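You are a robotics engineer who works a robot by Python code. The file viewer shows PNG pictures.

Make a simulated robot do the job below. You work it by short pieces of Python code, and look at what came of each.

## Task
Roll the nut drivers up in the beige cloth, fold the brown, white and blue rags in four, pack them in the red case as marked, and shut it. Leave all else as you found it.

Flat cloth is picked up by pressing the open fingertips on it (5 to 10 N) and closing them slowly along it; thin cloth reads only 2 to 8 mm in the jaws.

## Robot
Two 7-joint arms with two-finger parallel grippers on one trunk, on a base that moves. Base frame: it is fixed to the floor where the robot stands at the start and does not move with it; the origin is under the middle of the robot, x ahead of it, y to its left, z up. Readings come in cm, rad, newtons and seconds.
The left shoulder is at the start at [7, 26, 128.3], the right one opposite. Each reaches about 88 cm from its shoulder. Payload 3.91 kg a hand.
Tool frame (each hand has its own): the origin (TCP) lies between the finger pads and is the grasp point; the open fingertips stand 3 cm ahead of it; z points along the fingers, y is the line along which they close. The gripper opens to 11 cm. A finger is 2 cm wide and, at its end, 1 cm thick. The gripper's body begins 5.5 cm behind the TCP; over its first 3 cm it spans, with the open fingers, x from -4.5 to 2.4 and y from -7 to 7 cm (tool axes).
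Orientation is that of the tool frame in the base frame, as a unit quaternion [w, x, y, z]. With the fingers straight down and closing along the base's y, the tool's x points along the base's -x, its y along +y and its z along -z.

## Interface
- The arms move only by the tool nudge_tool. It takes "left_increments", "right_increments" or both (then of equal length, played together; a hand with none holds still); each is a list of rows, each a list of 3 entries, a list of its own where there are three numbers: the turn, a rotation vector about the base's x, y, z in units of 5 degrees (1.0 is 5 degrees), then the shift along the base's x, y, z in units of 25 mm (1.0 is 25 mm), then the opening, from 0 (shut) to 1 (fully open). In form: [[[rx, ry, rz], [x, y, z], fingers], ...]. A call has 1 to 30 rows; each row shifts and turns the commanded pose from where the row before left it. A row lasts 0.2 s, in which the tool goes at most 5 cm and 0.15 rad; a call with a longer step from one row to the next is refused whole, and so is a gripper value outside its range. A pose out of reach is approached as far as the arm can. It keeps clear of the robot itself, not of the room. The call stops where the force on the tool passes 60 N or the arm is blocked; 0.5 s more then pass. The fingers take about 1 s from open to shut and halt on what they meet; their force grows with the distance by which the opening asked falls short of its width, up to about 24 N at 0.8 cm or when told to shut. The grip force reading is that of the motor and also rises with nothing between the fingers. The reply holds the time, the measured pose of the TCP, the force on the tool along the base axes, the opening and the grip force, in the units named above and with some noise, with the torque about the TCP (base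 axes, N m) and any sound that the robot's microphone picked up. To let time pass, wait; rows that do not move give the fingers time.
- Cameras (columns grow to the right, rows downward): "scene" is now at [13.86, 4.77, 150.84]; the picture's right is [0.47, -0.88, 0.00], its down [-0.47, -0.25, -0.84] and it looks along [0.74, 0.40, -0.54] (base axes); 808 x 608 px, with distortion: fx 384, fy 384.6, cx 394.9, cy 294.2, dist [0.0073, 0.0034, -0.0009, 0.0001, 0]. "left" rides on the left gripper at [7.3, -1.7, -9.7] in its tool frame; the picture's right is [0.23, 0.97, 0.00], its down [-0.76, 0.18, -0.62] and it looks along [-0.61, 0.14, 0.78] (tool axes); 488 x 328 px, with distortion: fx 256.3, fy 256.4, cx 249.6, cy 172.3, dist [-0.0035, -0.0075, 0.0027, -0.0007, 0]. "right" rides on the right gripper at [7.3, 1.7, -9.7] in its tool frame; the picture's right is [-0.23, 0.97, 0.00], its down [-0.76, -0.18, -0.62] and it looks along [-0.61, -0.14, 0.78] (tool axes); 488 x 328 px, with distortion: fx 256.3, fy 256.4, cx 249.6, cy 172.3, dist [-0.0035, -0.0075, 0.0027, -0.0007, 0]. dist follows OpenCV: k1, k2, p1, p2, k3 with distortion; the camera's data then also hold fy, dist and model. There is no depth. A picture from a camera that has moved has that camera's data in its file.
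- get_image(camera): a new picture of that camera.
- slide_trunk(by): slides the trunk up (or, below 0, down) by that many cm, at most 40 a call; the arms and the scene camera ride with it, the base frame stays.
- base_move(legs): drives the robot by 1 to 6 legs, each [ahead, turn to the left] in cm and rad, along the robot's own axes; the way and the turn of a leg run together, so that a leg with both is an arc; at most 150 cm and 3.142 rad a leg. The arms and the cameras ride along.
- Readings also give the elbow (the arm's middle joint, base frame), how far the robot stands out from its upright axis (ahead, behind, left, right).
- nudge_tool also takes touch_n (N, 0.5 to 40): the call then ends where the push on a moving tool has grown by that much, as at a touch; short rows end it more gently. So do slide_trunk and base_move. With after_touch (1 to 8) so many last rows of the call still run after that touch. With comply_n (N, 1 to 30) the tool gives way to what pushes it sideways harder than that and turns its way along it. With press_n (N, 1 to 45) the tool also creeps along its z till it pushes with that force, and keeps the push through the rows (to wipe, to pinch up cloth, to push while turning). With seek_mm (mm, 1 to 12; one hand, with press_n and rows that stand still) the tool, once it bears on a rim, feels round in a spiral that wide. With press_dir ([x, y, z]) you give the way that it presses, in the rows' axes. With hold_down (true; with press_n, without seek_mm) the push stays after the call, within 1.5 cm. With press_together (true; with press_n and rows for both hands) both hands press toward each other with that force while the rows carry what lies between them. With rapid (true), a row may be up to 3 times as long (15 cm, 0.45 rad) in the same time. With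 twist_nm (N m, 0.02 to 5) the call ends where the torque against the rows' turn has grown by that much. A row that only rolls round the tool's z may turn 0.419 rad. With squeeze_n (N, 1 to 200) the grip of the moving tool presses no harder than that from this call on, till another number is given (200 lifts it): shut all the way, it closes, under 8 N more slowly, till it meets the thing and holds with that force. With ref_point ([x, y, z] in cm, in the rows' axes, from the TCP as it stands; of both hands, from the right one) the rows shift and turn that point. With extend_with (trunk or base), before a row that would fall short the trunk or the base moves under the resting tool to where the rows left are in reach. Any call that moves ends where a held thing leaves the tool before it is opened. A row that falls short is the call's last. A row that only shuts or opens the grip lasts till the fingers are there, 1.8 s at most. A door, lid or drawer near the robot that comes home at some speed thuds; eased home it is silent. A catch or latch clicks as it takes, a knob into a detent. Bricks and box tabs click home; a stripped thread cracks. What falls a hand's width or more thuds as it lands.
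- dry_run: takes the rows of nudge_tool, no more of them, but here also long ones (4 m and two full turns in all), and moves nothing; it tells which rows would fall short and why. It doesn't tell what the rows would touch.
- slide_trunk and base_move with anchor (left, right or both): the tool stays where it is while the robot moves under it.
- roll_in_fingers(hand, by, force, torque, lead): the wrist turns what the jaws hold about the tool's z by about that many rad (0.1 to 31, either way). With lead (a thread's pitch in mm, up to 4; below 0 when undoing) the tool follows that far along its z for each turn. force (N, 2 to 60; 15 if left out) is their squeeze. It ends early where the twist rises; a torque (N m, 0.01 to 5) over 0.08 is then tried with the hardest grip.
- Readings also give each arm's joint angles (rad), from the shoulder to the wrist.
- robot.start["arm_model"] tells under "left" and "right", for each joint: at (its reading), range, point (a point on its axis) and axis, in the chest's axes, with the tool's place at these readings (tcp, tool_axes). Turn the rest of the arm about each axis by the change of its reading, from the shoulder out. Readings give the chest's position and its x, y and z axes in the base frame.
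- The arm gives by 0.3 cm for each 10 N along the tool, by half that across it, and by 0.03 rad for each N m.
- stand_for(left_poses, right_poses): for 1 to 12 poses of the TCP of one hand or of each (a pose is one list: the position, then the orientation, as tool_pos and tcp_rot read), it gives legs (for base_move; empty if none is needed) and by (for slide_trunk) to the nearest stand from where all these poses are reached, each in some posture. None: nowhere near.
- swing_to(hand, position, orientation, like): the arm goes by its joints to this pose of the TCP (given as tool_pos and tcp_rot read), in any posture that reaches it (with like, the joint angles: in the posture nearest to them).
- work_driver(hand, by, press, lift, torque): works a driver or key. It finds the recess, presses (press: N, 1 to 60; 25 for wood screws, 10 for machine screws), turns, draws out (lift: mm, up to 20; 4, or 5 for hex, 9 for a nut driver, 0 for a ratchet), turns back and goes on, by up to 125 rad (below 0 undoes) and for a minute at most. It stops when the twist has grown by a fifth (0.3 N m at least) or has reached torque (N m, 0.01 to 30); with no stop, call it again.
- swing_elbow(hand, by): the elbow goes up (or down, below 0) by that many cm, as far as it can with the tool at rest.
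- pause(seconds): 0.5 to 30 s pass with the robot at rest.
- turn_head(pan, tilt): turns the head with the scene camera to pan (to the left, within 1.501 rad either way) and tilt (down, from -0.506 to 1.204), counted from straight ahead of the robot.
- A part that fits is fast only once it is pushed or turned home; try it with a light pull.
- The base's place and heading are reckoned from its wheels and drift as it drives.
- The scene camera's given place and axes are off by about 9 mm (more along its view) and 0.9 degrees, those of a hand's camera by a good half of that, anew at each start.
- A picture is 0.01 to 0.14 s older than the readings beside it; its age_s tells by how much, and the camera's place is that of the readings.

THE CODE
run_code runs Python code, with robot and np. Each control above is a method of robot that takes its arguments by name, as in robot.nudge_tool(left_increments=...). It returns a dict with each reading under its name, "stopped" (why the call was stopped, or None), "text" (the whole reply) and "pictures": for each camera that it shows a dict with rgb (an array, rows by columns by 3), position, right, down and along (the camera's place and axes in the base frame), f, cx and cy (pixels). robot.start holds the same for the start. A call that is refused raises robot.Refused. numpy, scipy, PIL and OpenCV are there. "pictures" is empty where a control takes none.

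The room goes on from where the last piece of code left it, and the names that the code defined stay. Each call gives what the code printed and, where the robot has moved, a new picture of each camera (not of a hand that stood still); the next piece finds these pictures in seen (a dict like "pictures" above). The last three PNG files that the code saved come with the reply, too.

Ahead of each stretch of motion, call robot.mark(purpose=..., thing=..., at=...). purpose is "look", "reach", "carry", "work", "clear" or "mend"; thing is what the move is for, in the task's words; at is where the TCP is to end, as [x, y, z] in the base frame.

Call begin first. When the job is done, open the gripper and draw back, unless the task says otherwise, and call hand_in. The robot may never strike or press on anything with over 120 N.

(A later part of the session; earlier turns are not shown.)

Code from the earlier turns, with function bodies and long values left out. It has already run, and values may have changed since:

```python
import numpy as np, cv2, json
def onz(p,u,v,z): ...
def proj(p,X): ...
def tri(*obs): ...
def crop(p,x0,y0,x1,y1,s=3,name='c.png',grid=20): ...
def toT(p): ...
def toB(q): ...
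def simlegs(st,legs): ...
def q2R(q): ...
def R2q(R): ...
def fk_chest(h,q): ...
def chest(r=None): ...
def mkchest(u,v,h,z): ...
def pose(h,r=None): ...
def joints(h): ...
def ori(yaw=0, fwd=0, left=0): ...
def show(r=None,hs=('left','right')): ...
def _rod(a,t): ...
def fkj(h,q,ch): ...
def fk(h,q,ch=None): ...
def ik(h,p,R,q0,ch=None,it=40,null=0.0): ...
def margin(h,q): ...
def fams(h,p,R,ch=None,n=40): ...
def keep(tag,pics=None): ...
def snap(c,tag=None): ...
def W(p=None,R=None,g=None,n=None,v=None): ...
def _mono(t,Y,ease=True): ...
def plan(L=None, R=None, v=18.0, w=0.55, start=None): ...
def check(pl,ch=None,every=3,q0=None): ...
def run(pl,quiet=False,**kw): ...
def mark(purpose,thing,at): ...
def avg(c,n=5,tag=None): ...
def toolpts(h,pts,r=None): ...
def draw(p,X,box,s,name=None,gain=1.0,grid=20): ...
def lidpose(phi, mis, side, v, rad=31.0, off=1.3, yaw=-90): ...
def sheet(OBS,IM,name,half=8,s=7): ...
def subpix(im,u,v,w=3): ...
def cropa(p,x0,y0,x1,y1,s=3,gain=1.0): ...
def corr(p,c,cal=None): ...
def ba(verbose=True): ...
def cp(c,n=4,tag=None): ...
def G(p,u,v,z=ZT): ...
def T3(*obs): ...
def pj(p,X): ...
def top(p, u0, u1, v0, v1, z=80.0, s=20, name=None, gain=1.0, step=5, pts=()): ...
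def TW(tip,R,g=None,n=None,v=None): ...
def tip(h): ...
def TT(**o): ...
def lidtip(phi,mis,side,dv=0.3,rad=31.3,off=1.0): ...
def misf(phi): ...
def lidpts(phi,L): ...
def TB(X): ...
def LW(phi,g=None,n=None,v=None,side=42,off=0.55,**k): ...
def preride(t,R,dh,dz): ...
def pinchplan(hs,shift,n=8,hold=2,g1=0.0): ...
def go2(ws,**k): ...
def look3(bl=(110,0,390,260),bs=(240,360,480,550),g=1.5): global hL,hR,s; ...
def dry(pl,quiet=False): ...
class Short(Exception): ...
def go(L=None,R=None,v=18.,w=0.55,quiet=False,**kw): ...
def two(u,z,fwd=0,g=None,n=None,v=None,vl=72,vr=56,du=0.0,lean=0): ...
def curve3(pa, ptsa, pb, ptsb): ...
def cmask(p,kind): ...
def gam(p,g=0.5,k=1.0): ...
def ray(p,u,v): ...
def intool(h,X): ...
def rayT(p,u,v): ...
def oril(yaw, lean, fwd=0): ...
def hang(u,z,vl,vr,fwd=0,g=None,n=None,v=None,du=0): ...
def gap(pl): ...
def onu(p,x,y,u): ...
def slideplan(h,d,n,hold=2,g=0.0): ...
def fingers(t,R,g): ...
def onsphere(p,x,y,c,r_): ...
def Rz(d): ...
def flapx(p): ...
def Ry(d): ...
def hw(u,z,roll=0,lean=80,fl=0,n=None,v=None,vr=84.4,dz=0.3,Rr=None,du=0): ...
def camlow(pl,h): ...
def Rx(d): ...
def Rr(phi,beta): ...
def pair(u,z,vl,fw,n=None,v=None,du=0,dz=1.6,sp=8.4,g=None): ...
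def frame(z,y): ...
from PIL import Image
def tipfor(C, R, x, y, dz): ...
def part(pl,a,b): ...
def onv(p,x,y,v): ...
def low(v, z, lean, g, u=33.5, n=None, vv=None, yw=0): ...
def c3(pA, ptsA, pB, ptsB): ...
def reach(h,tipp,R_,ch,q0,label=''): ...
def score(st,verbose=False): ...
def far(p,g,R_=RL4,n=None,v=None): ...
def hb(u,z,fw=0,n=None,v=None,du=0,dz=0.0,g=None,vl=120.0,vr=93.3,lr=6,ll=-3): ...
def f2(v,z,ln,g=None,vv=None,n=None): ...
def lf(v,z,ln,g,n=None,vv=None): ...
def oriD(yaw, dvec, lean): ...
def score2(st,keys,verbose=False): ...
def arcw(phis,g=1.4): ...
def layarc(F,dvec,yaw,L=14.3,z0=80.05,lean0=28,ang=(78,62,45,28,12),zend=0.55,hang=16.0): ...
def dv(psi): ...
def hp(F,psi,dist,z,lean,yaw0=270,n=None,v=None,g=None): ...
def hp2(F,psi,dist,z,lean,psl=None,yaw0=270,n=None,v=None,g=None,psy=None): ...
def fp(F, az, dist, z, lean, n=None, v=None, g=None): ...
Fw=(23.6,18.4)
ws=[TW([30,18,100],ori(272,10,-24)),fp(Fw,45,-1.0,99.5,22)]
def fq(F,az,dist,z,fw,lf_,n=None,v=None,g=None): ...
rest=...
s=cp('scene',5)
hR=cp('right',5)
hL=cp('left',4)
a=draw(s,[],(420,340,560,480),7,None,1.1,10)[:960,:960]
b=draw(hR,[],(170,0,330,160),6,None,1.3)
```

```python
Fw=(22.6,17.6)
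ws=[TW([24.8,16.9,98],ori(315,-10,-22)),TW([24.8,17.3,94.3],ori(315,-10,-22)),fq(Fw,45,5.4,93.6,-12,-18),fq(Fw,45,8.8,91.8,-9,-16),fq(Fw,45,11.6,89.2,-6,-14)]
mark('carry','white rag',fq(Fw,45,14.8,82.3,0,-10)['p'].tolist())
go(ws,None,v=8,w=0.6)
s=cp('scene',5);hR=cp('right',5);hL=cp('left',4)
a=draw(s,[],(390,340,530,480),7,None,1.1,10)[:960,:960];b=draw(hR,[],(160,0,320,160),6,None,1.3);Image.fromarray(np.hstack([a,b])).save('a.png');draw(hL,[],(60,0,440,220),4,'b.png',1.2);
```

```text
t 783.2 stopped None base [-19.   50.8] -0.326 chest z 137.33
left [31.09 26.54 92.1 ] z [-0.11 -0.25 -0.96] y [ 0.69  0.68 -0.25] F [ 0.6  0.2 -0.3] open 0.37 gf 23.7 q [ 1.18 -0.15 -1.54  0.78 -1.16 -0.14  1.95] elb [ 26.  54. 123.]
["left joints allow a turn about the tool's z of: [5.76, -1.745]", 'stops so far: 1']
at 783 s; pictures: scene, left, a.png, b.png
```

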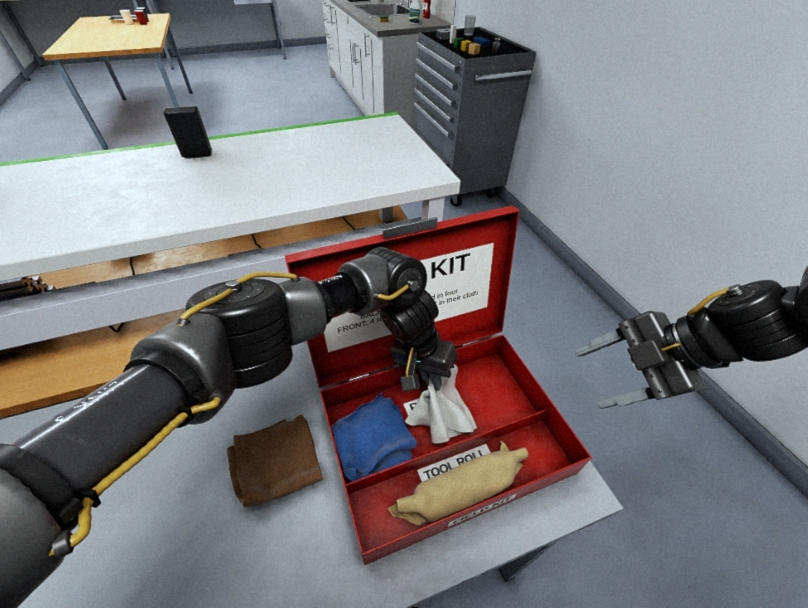

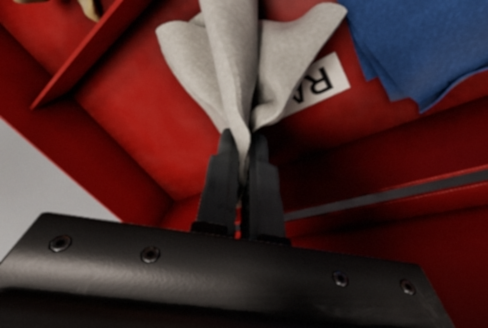

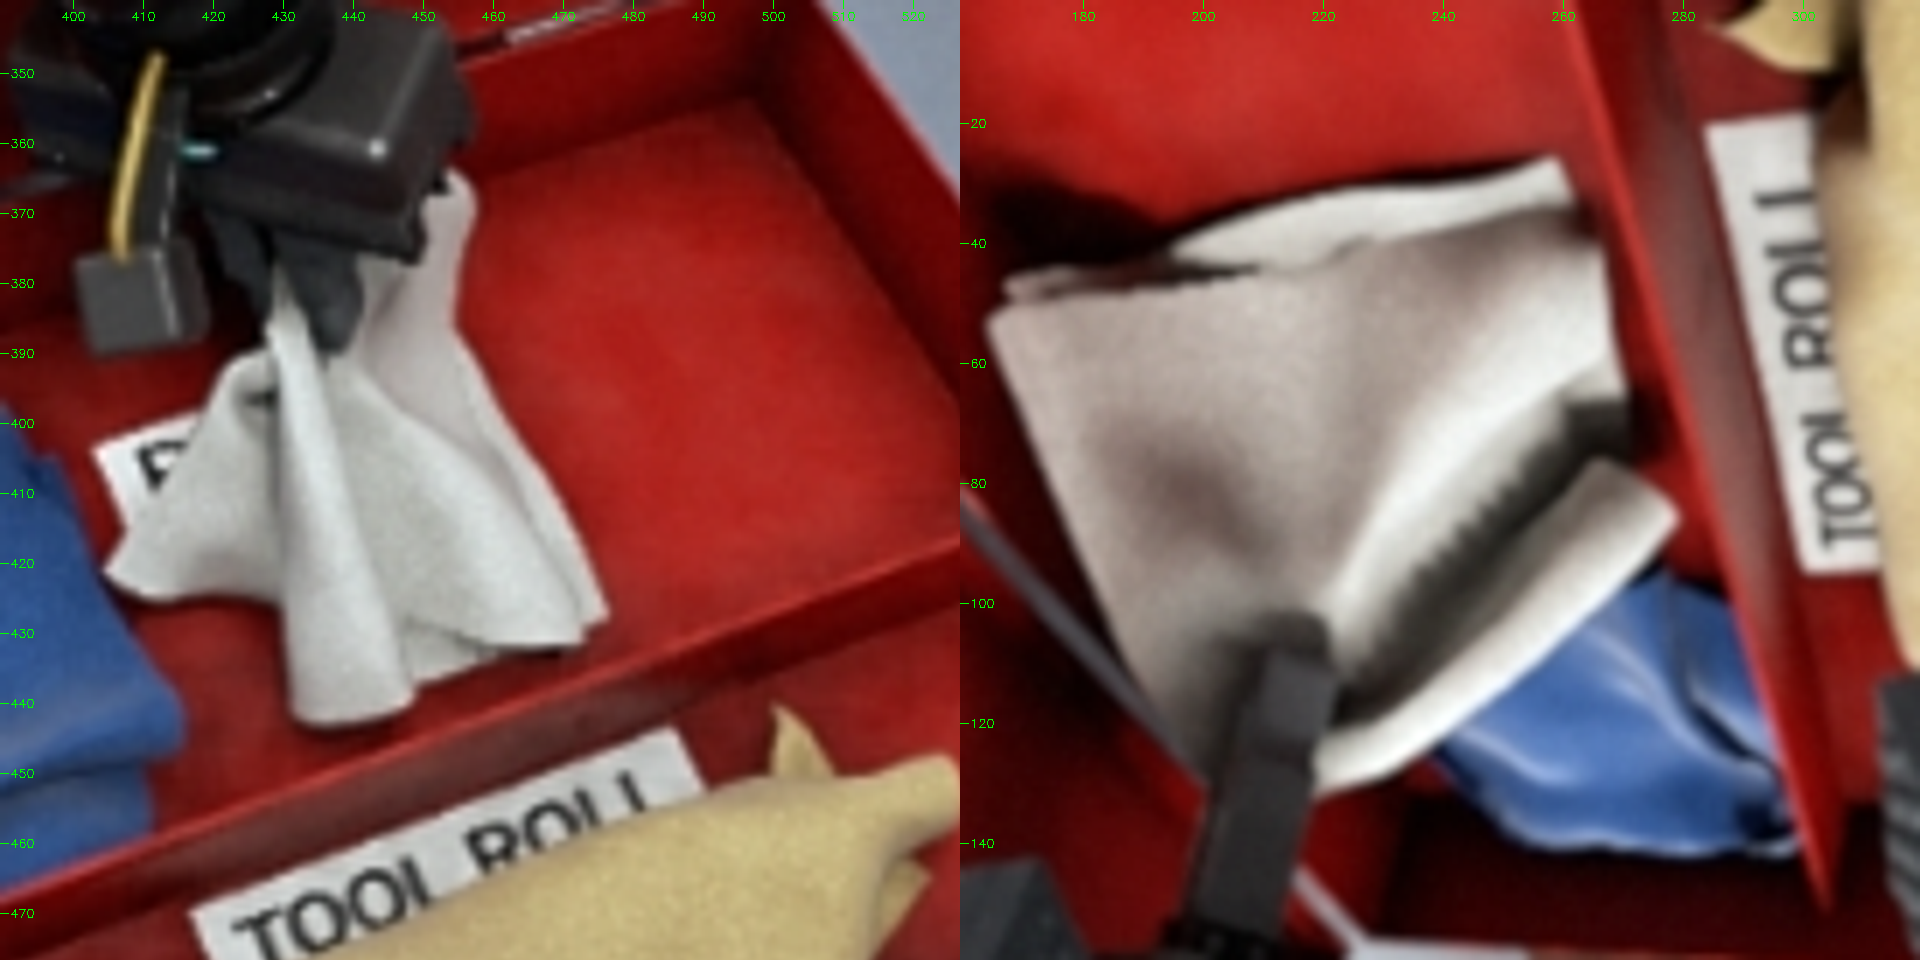

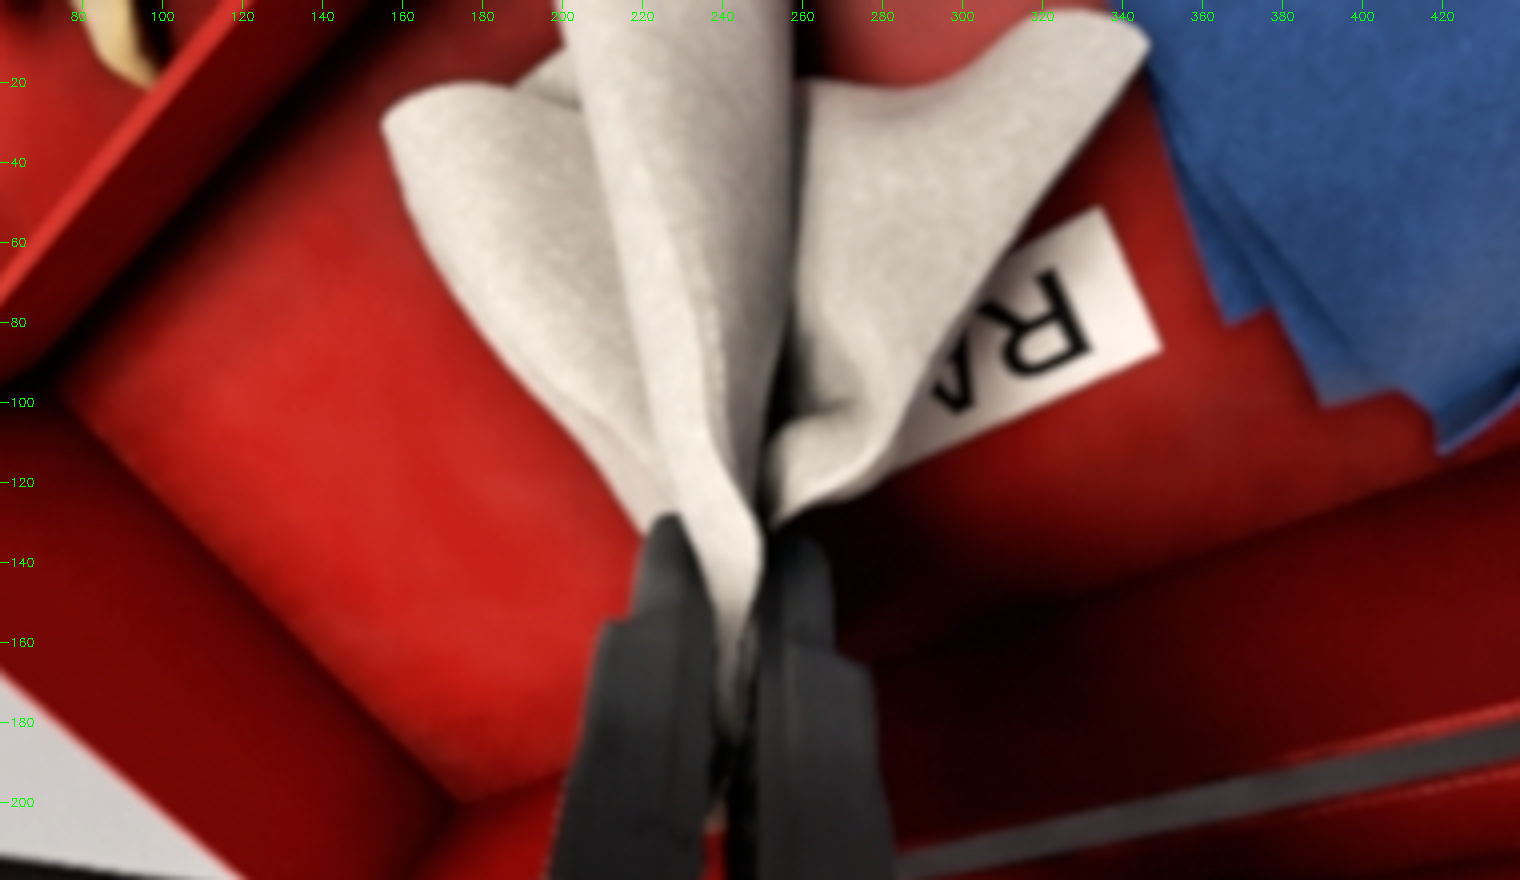

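```python
show()
print(tip('left'), tip('right'))
import inspect
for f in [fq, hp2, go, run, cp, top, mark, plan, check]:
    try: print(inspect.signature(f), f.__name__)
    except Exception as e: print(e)
print(fq(Fw,45,13.6,86,-3,-12))
```

```text
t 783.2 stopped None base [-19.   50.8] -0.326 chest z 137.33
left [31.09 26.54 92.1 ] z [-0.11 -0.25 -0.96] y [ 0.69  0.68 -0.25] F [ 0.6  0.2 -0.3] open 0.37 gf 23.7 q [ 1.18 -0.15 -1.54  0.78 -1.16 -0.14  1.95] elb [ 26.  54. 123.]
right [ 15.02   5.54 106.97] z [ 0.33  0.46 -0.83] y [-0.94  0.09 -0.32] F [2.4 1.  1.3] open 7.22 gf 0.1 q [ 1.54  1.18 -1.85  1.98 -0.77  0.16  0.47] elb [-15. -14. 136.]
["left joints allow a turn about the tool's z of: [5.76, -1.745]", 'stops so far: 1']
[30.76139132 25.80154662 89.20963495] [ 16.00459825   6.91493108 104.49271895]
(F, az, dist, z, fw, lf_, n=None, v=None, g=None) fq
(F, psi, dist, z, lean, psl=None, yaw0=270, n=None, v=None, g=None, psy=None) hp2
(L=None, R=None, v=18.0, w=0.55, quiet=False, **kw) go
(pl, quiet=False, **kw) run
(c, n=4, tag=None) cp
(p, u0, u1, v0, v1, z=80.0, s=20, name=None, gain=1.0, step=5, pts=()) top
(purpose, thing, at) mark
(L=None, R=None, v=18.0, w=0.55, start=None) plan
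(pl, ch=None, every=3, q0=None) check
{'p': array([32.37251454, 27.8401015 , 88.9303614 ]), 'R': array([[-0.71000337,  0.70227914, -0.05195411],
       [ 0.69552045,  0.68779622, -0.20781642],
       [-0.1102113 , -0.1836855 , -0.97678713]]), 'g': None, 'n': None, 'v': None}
at 783 s; pictures: none, as the robot has not moved
```

```python
s=cp('scene'); hL=cp('left'); hR=cp('right')
from PIL import Image
Image.fromarray(s['rgb']).resize((1616,1216),Image.LANCZOS).save('a.png')
Image.fromarray(hL['rgb']).resize((976,656),Image.LANCZOS).save('b.png')
Image.fromarray(hR['rgb']).resize((976,656),Image.LANCZOS).save('c.png')
```

```text
at 783 s; pictures: a.png, b.png, c.png
```

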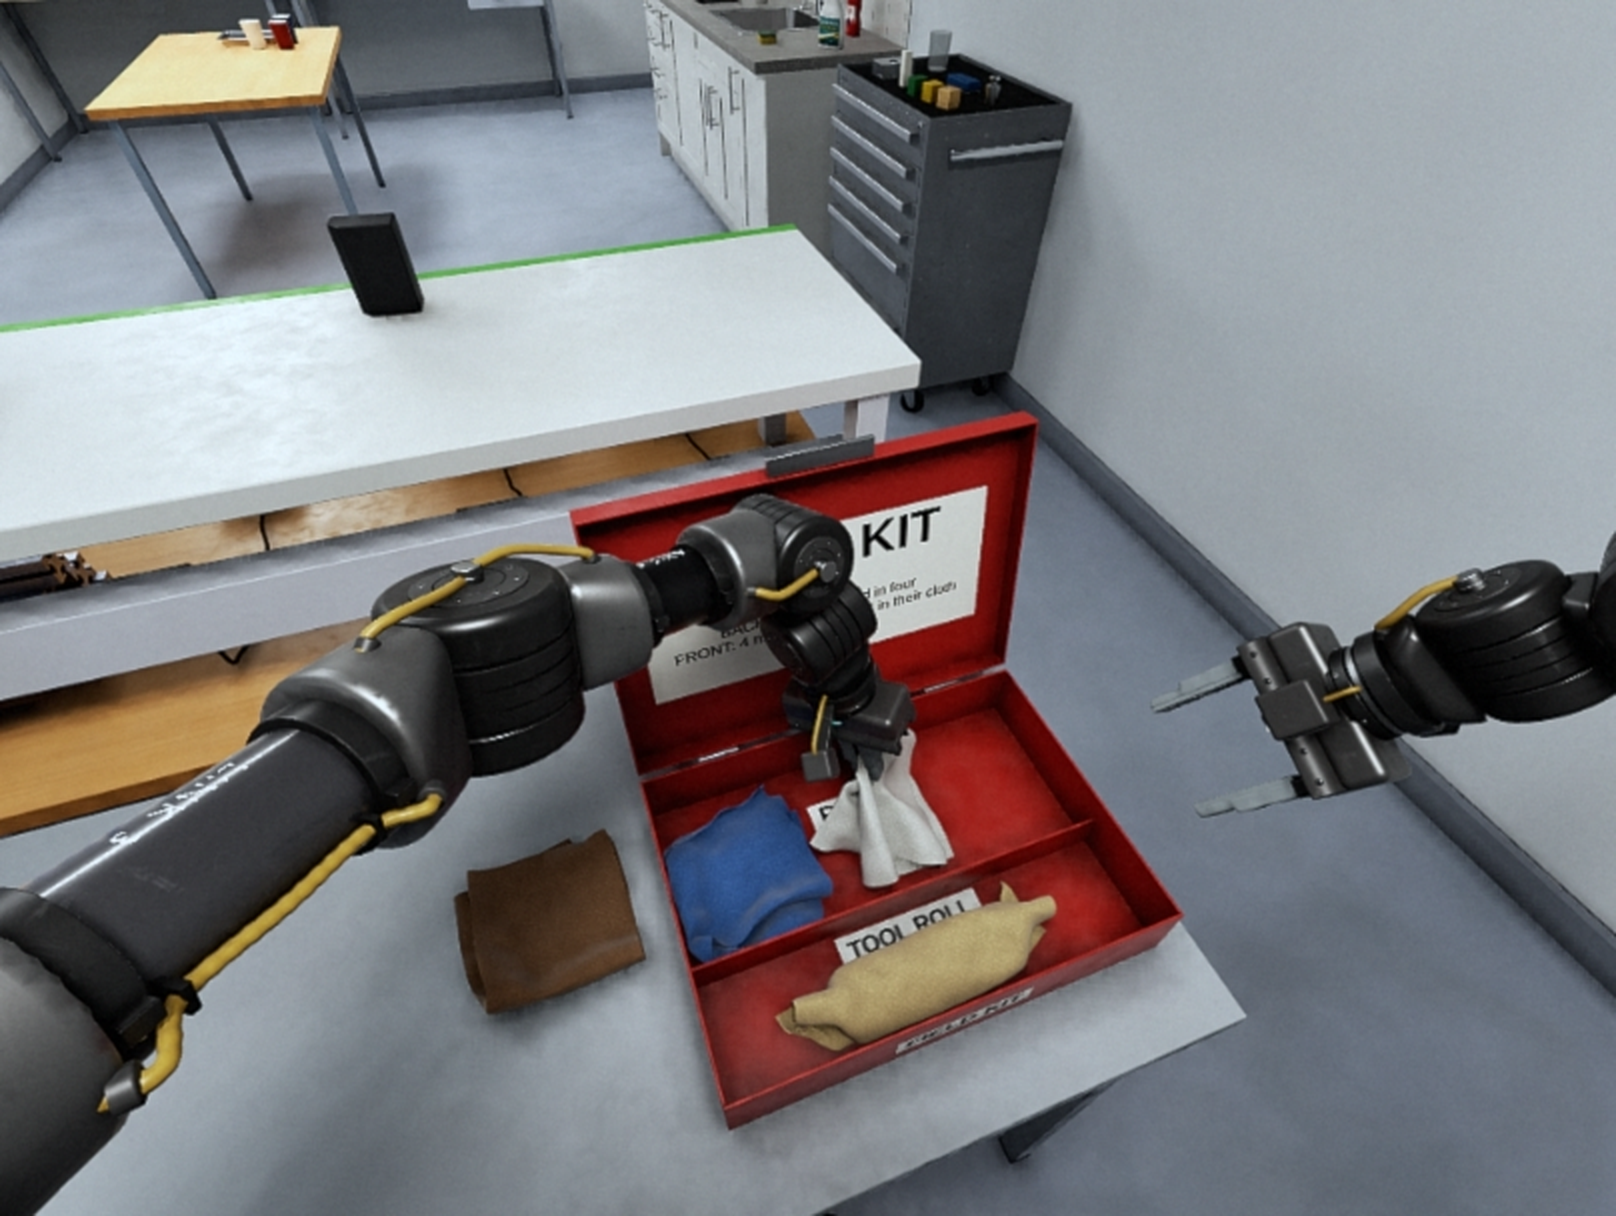

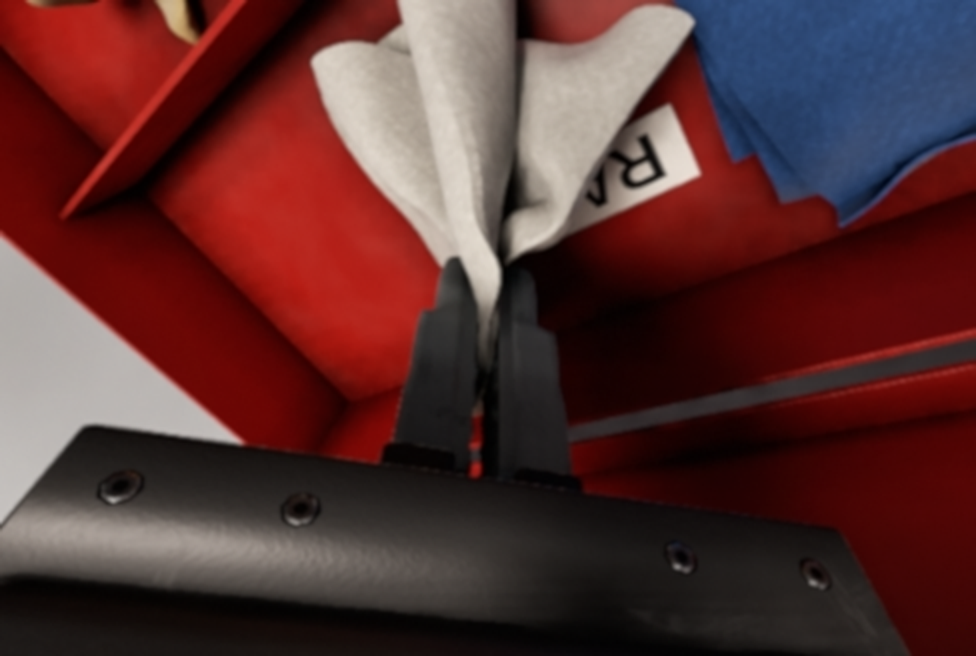

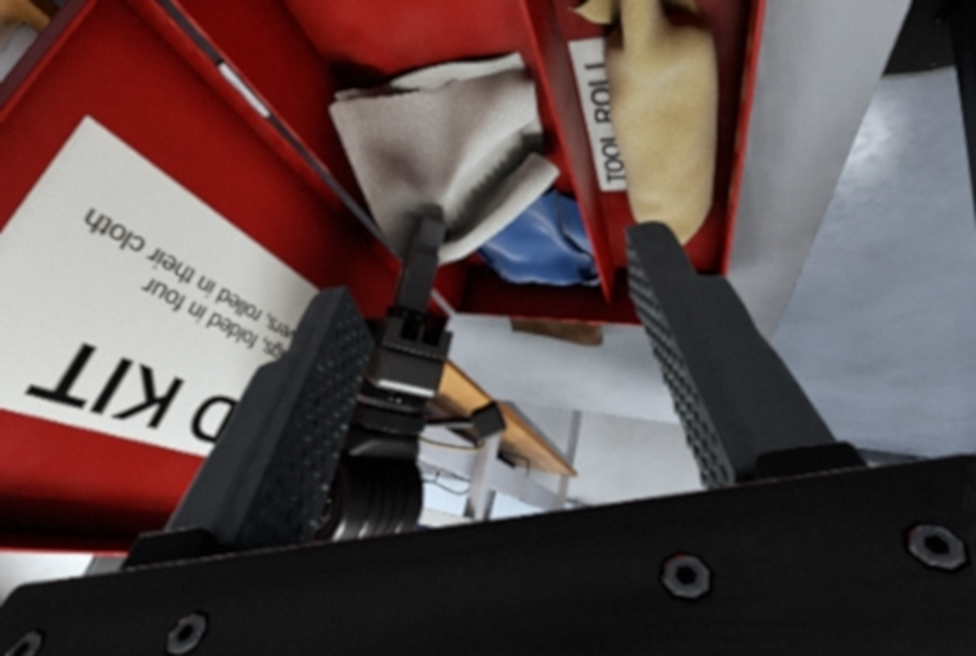

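```python
L=[fq(Fw,45,13.6,86,-3,-12), fq(Fw,45,14.8,82.3,0,-10)]
pl=plan(L=L,v=9,w=0.4)
print(check(pl))
mark('carry','white rag',[33.1,28.1,85.2])
run(pl)
s=cp('scene'); hL=cp('left'); hR=cp('right')
draw(s,[],(330,330,520,500),5,'a.png',1.2,False)
Image.fromarray(hL['rgb']).resize((976,656),Image.LANCZOS).save('b.png')
Image.fromarray(hR['rgb']).resize((976,656),Image.LANCZOS).save('c.png')
```

```text
left rows 6 worst (np.float64(0.0), 6) min margin 0.17 q end [ 1.08 -0.23 -1.58  0.51 -1.04 -0.21  1.75] elbow [ 22.  52. 120.] [ 26.  54. 123.]
None
t 785.0 stopped None base [-19.   50.8] -0.326 chest z 137.33
left [33.05 28.57 85.31] z [ 0.   -0.17 -0.99] y [ 0.71  0.69 -0.12] F [0.6 0.3 0.4] open 0.37 gf 23.9 q [ 1.1  -0.23 -1.66  0.52 -1.03 -0.16  1.8 ] elb [ 23.  52. 121.]
["left joints allow a turn about the tool's z of: [5.585, -2.269]", 'stops so far: 1']
Traceback (most recent call last):
  File "code308", line 7, in <module>
    draw(s,[],(330,330,520,500),5,'a.png',1.2,False)
    ~~~~^^^^^^^^^^^^^^^^^^^^^^^^^^^^^^^^^^^^^^^^^^^^
  File "code19", line 12, in draw
    for x in range((x0//grid+1)*grid,x1,grid):
                    ~~^^~~~~
ZeroDivisionError: integer division or modulo by zero
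at 785 s; pictures: scene, left
```

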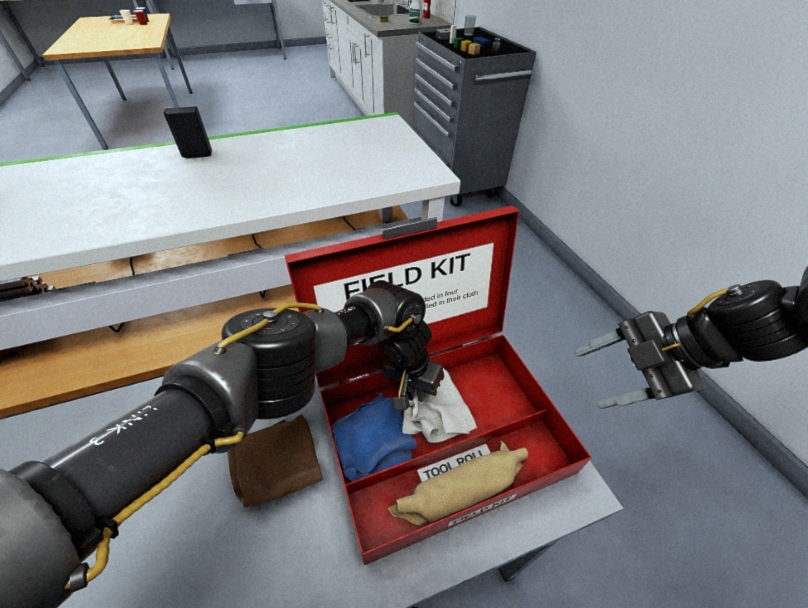

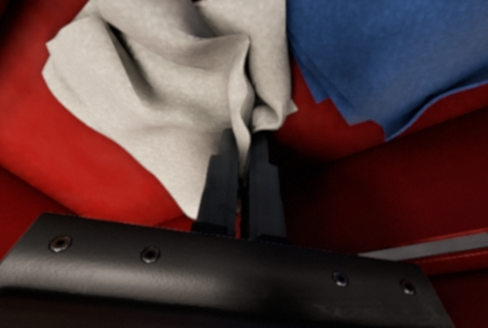

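```python
draw(s,[],(330,330,520,500),6,'a.png',1.2,1000)
Image.fromarray(hL['rgb']).resize((976,656),Image.LANCZOS).save('b.png')
Image.fromarray(hR['rgb'][0:200,120:350]).resize((1150,1000),Image.LANCZOS).save('c.png')
```

```text
at 785 s; pictures: a.png, b.png, c.png
```

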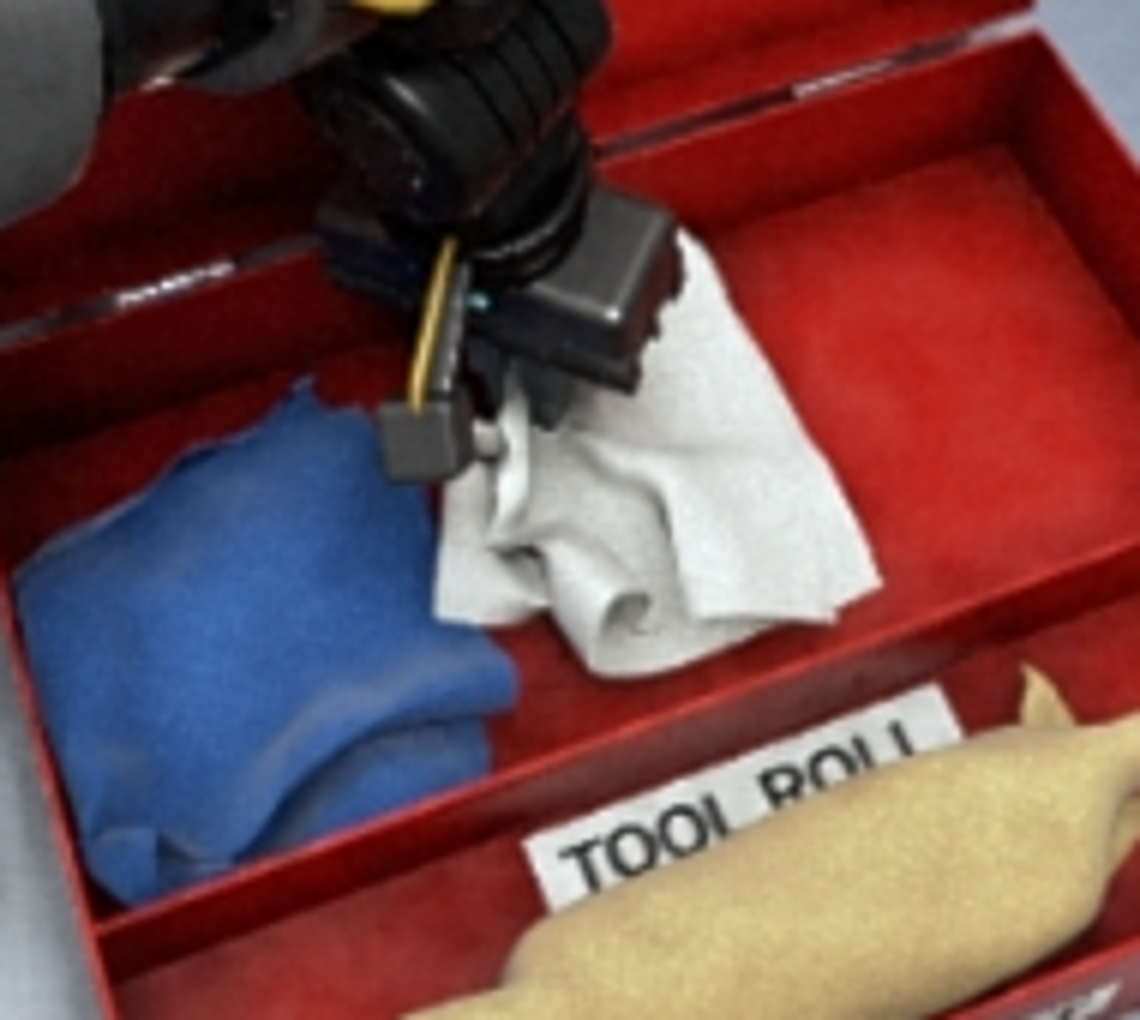

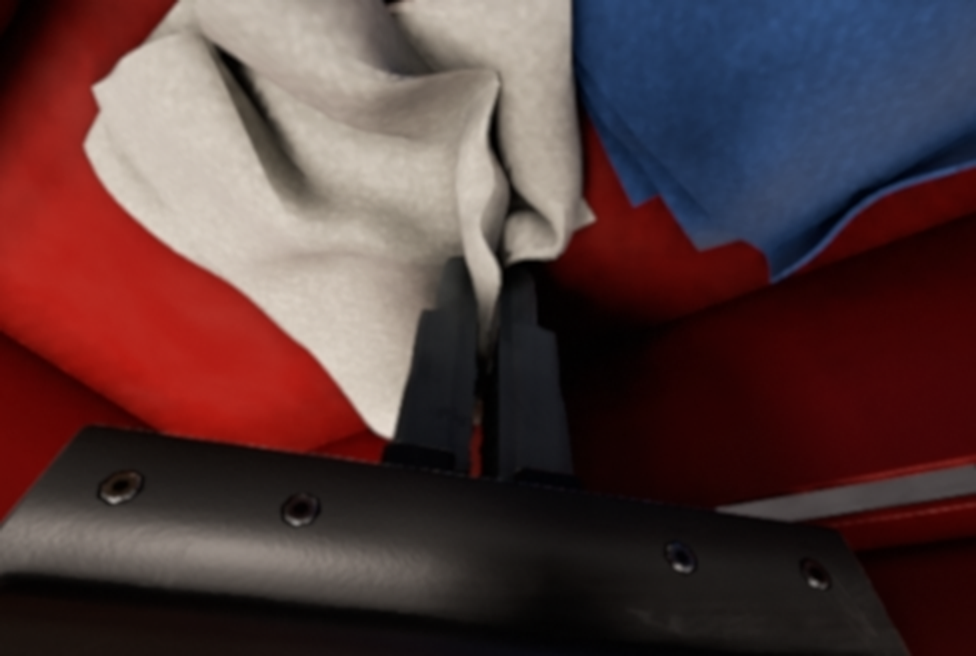

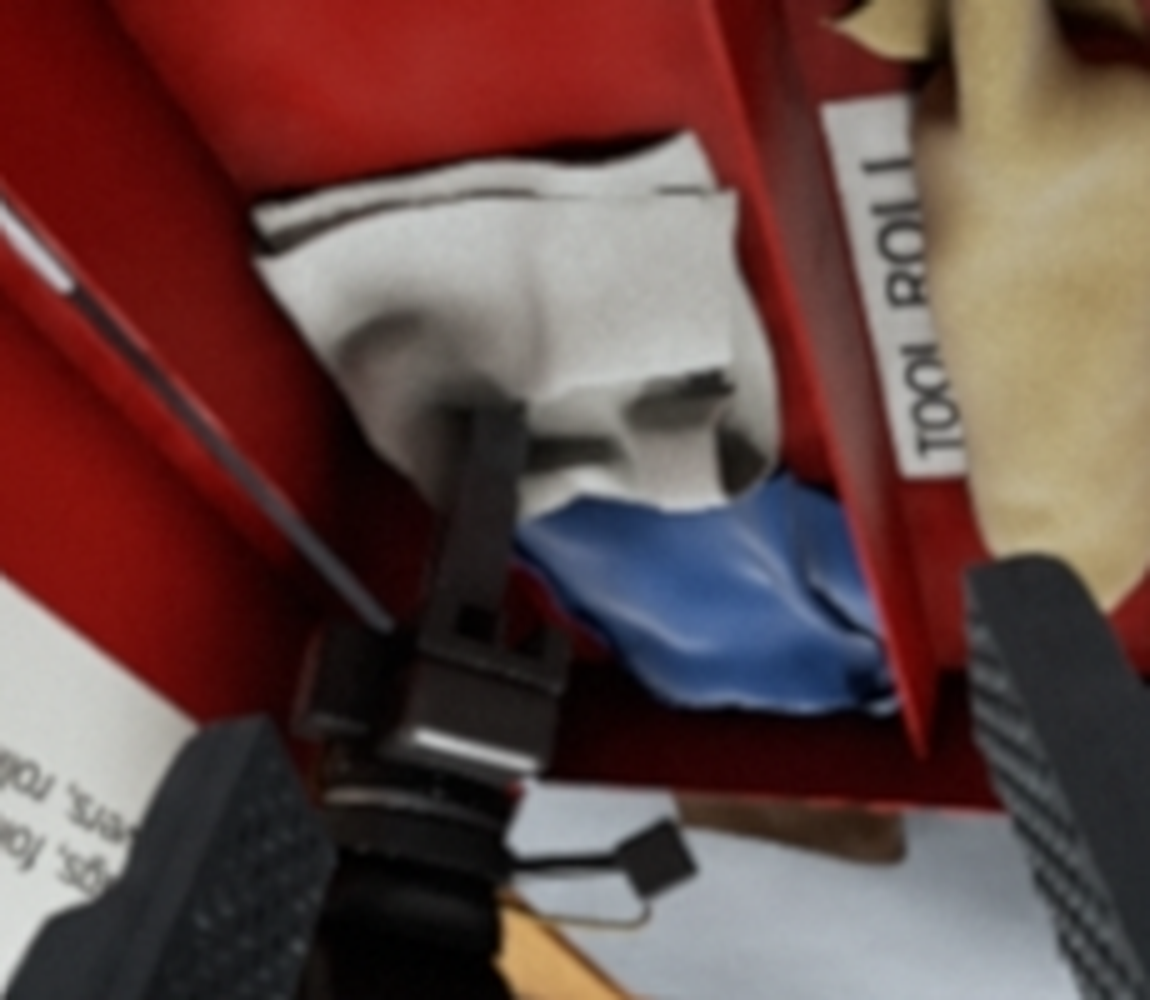

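```python
top(s,17,42,12,40,z=81,s=36,name='a.png',gain=1.0,step=2)
top(hL,17,42,12,40,z=81,s=36,name='b.png',gain=1.0,step=2)
top(hR,17,42,12,40,z=81,s=36,name='c.png',gain=1.0,step=2)
print(tip('left'))
```

```text
[33.06459379 28.05939452 82.35298292]
at 785 s; pictures: a.png, b.png, c.png
```

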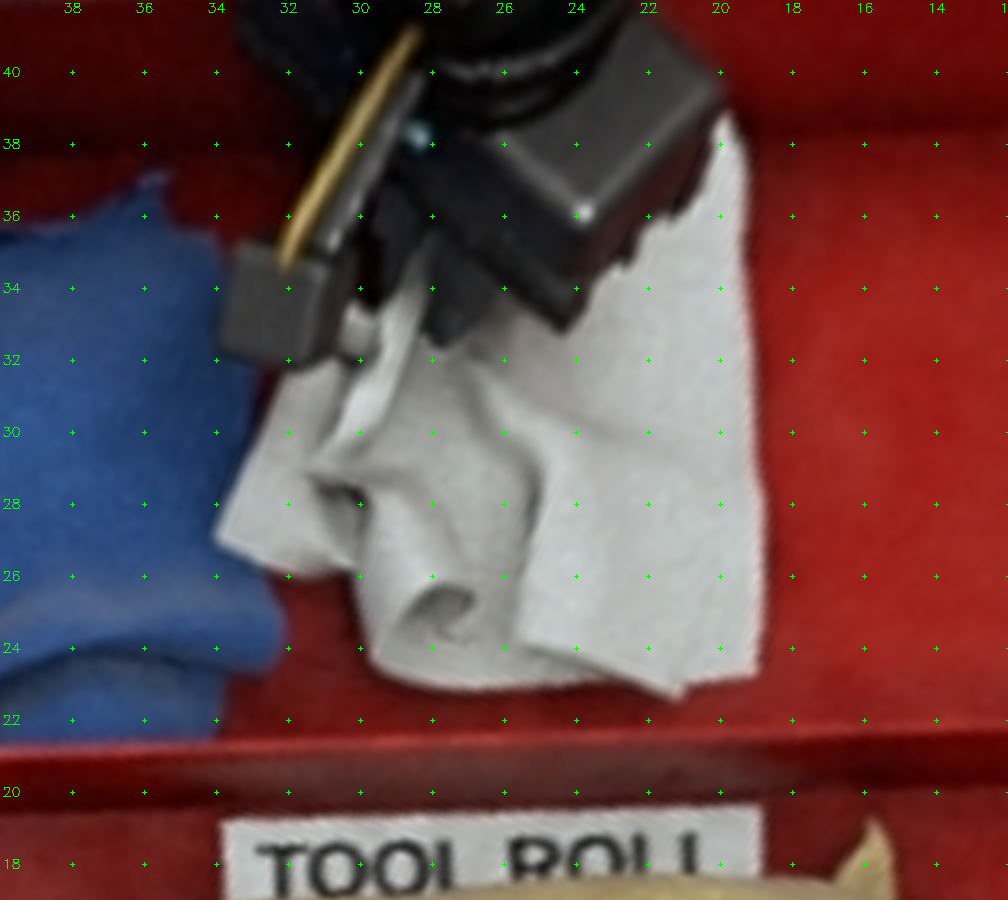

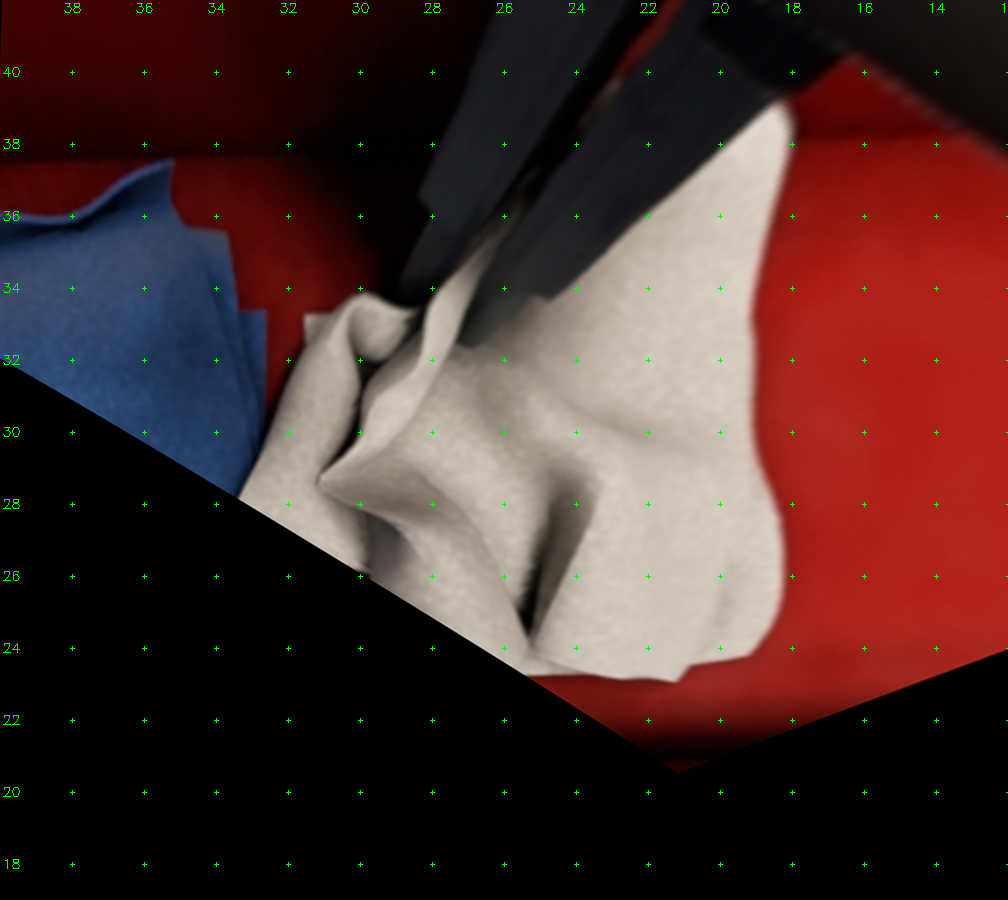

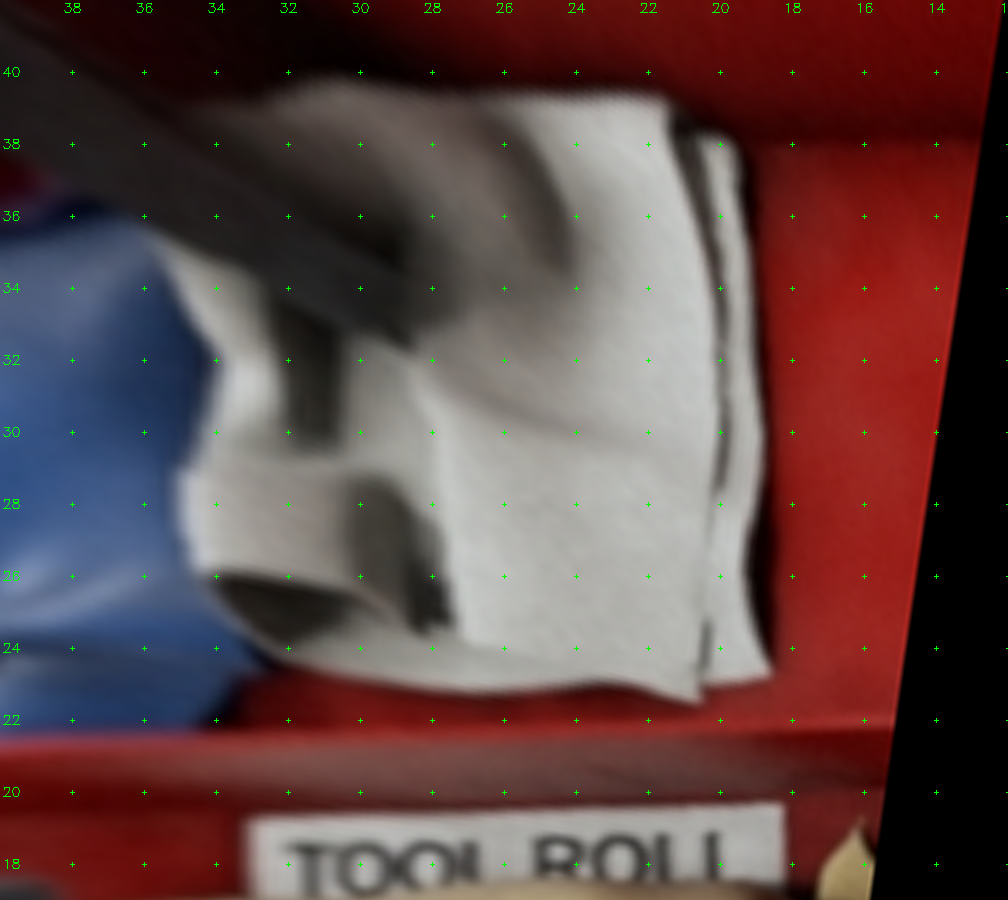

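```python
def fT(u,v,z,fw,lf,yaw=315,g=None,n=None,vv=None):
    return TW([u,v,z],ori(yaw,fw,lf),g,n,vv)
print(np.round(fq(Fw,45,14.8,82.3,0,-10)['R']-ori(315,0,-10),3))
L=[fT(33.4,29.0,82.0,0,-10,n=2), fT(33.4,29.0,82.0,0,-10,g=1.7,n=3), fT(34.9,31.8,83.6,5,-5,g=1.7), fT(34.0,32.0,88,6,-4,g=2.5), fT(30,30,95,6,-8,g=4.0)]
pl=plan(L=L,v=9,w=0.4)
print(check(pl))
print(dry(pl))
```

```text
[[0. 0. 0.]
 [0. 0. 0.]
 [0. 0. 0.]]
left rows 15 worst (np.float64(0.0), 15) min margin 0.09 q end [ 1.29 -0.04 -1.59  1.27 -1.34 -0.37  2.37] elbow [ 23.  52. 120.] [ 29.  57. 127.]
None
DRY(x1): ['every row is in reach']
True
at 785 s; pictures: scene
```

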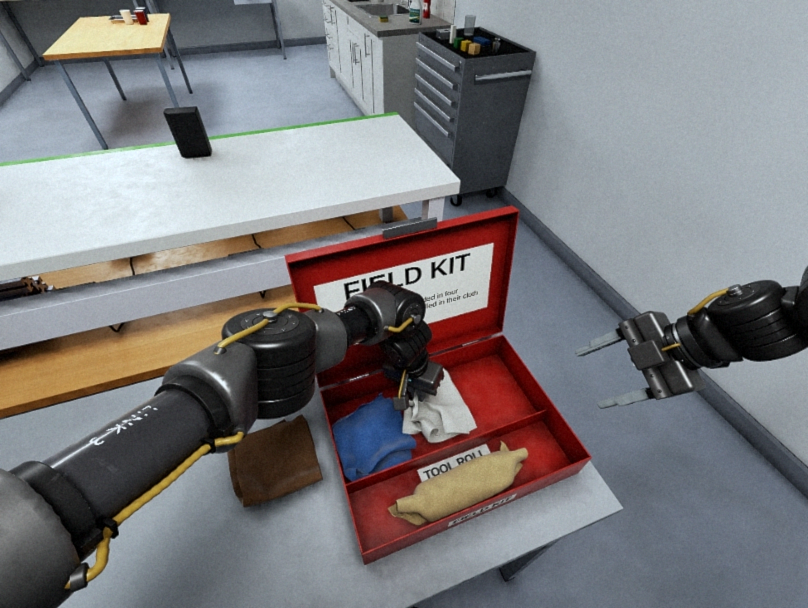

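```python
L=[fT(33.3,29.0,82.0,2,-10,n=2), fT(33.3,29.0,82.0,2,-10,g=1.7,n=3), fT(34.4,31.8,83.4,8,-5,g=1.7), fT(33.6,32.0,88,8,-4,g=2.5), fT(29,29,94,6,-8,g=4.0)]
pl=plan(L=L,v=9,w=0.4)
print(check(pl))
mark('clear','white rag',[29,29,97])
run(pl)
s=cp('scene'); hL=cp('left'); hR=cp('right')
top(s,17,42,12,40,z=81,s=36,name='a.png',gain=1.0,step=2)
Image.fromarray(hL['rgb']).resize((976,656),Image.LANCZOS).save('b.png')
Image.fromarray(hR['rgb'][0:200,120:350]).resize((1150,1000),Image.LANCZOS).save('c.png')
```

```text
left rows 15 worst (np.float64(0.0), 15) min margin 0.09 q end [ 1.26 -0.07 -1.57  1.23 -1.34 -0.41  2.35] elbow [ 23.  52. 119.] [ 28.  57. 126.]
None
t 789.2 stopped None base [-19.   50.8] -0.326 chest z 137.3
left [28.67 29.41 96.87] z [ 0.1  -0.14 -0.98] y [ 0.71  0.71 -0.03] F [ 0.8  0.4 -0.2] open 3.96 gf 0.1 q [ 1.31 -0.08 -1.67  1.25 -1.28 -0.34  2.4 ] elb [ 28.  56. 127.]
["left joints allow a turn about the tool's z of: [5.934, -0.698]", 'stops so far: 1']
at 789 s; pictures: scene, left, a.png, b.png, c.png
```

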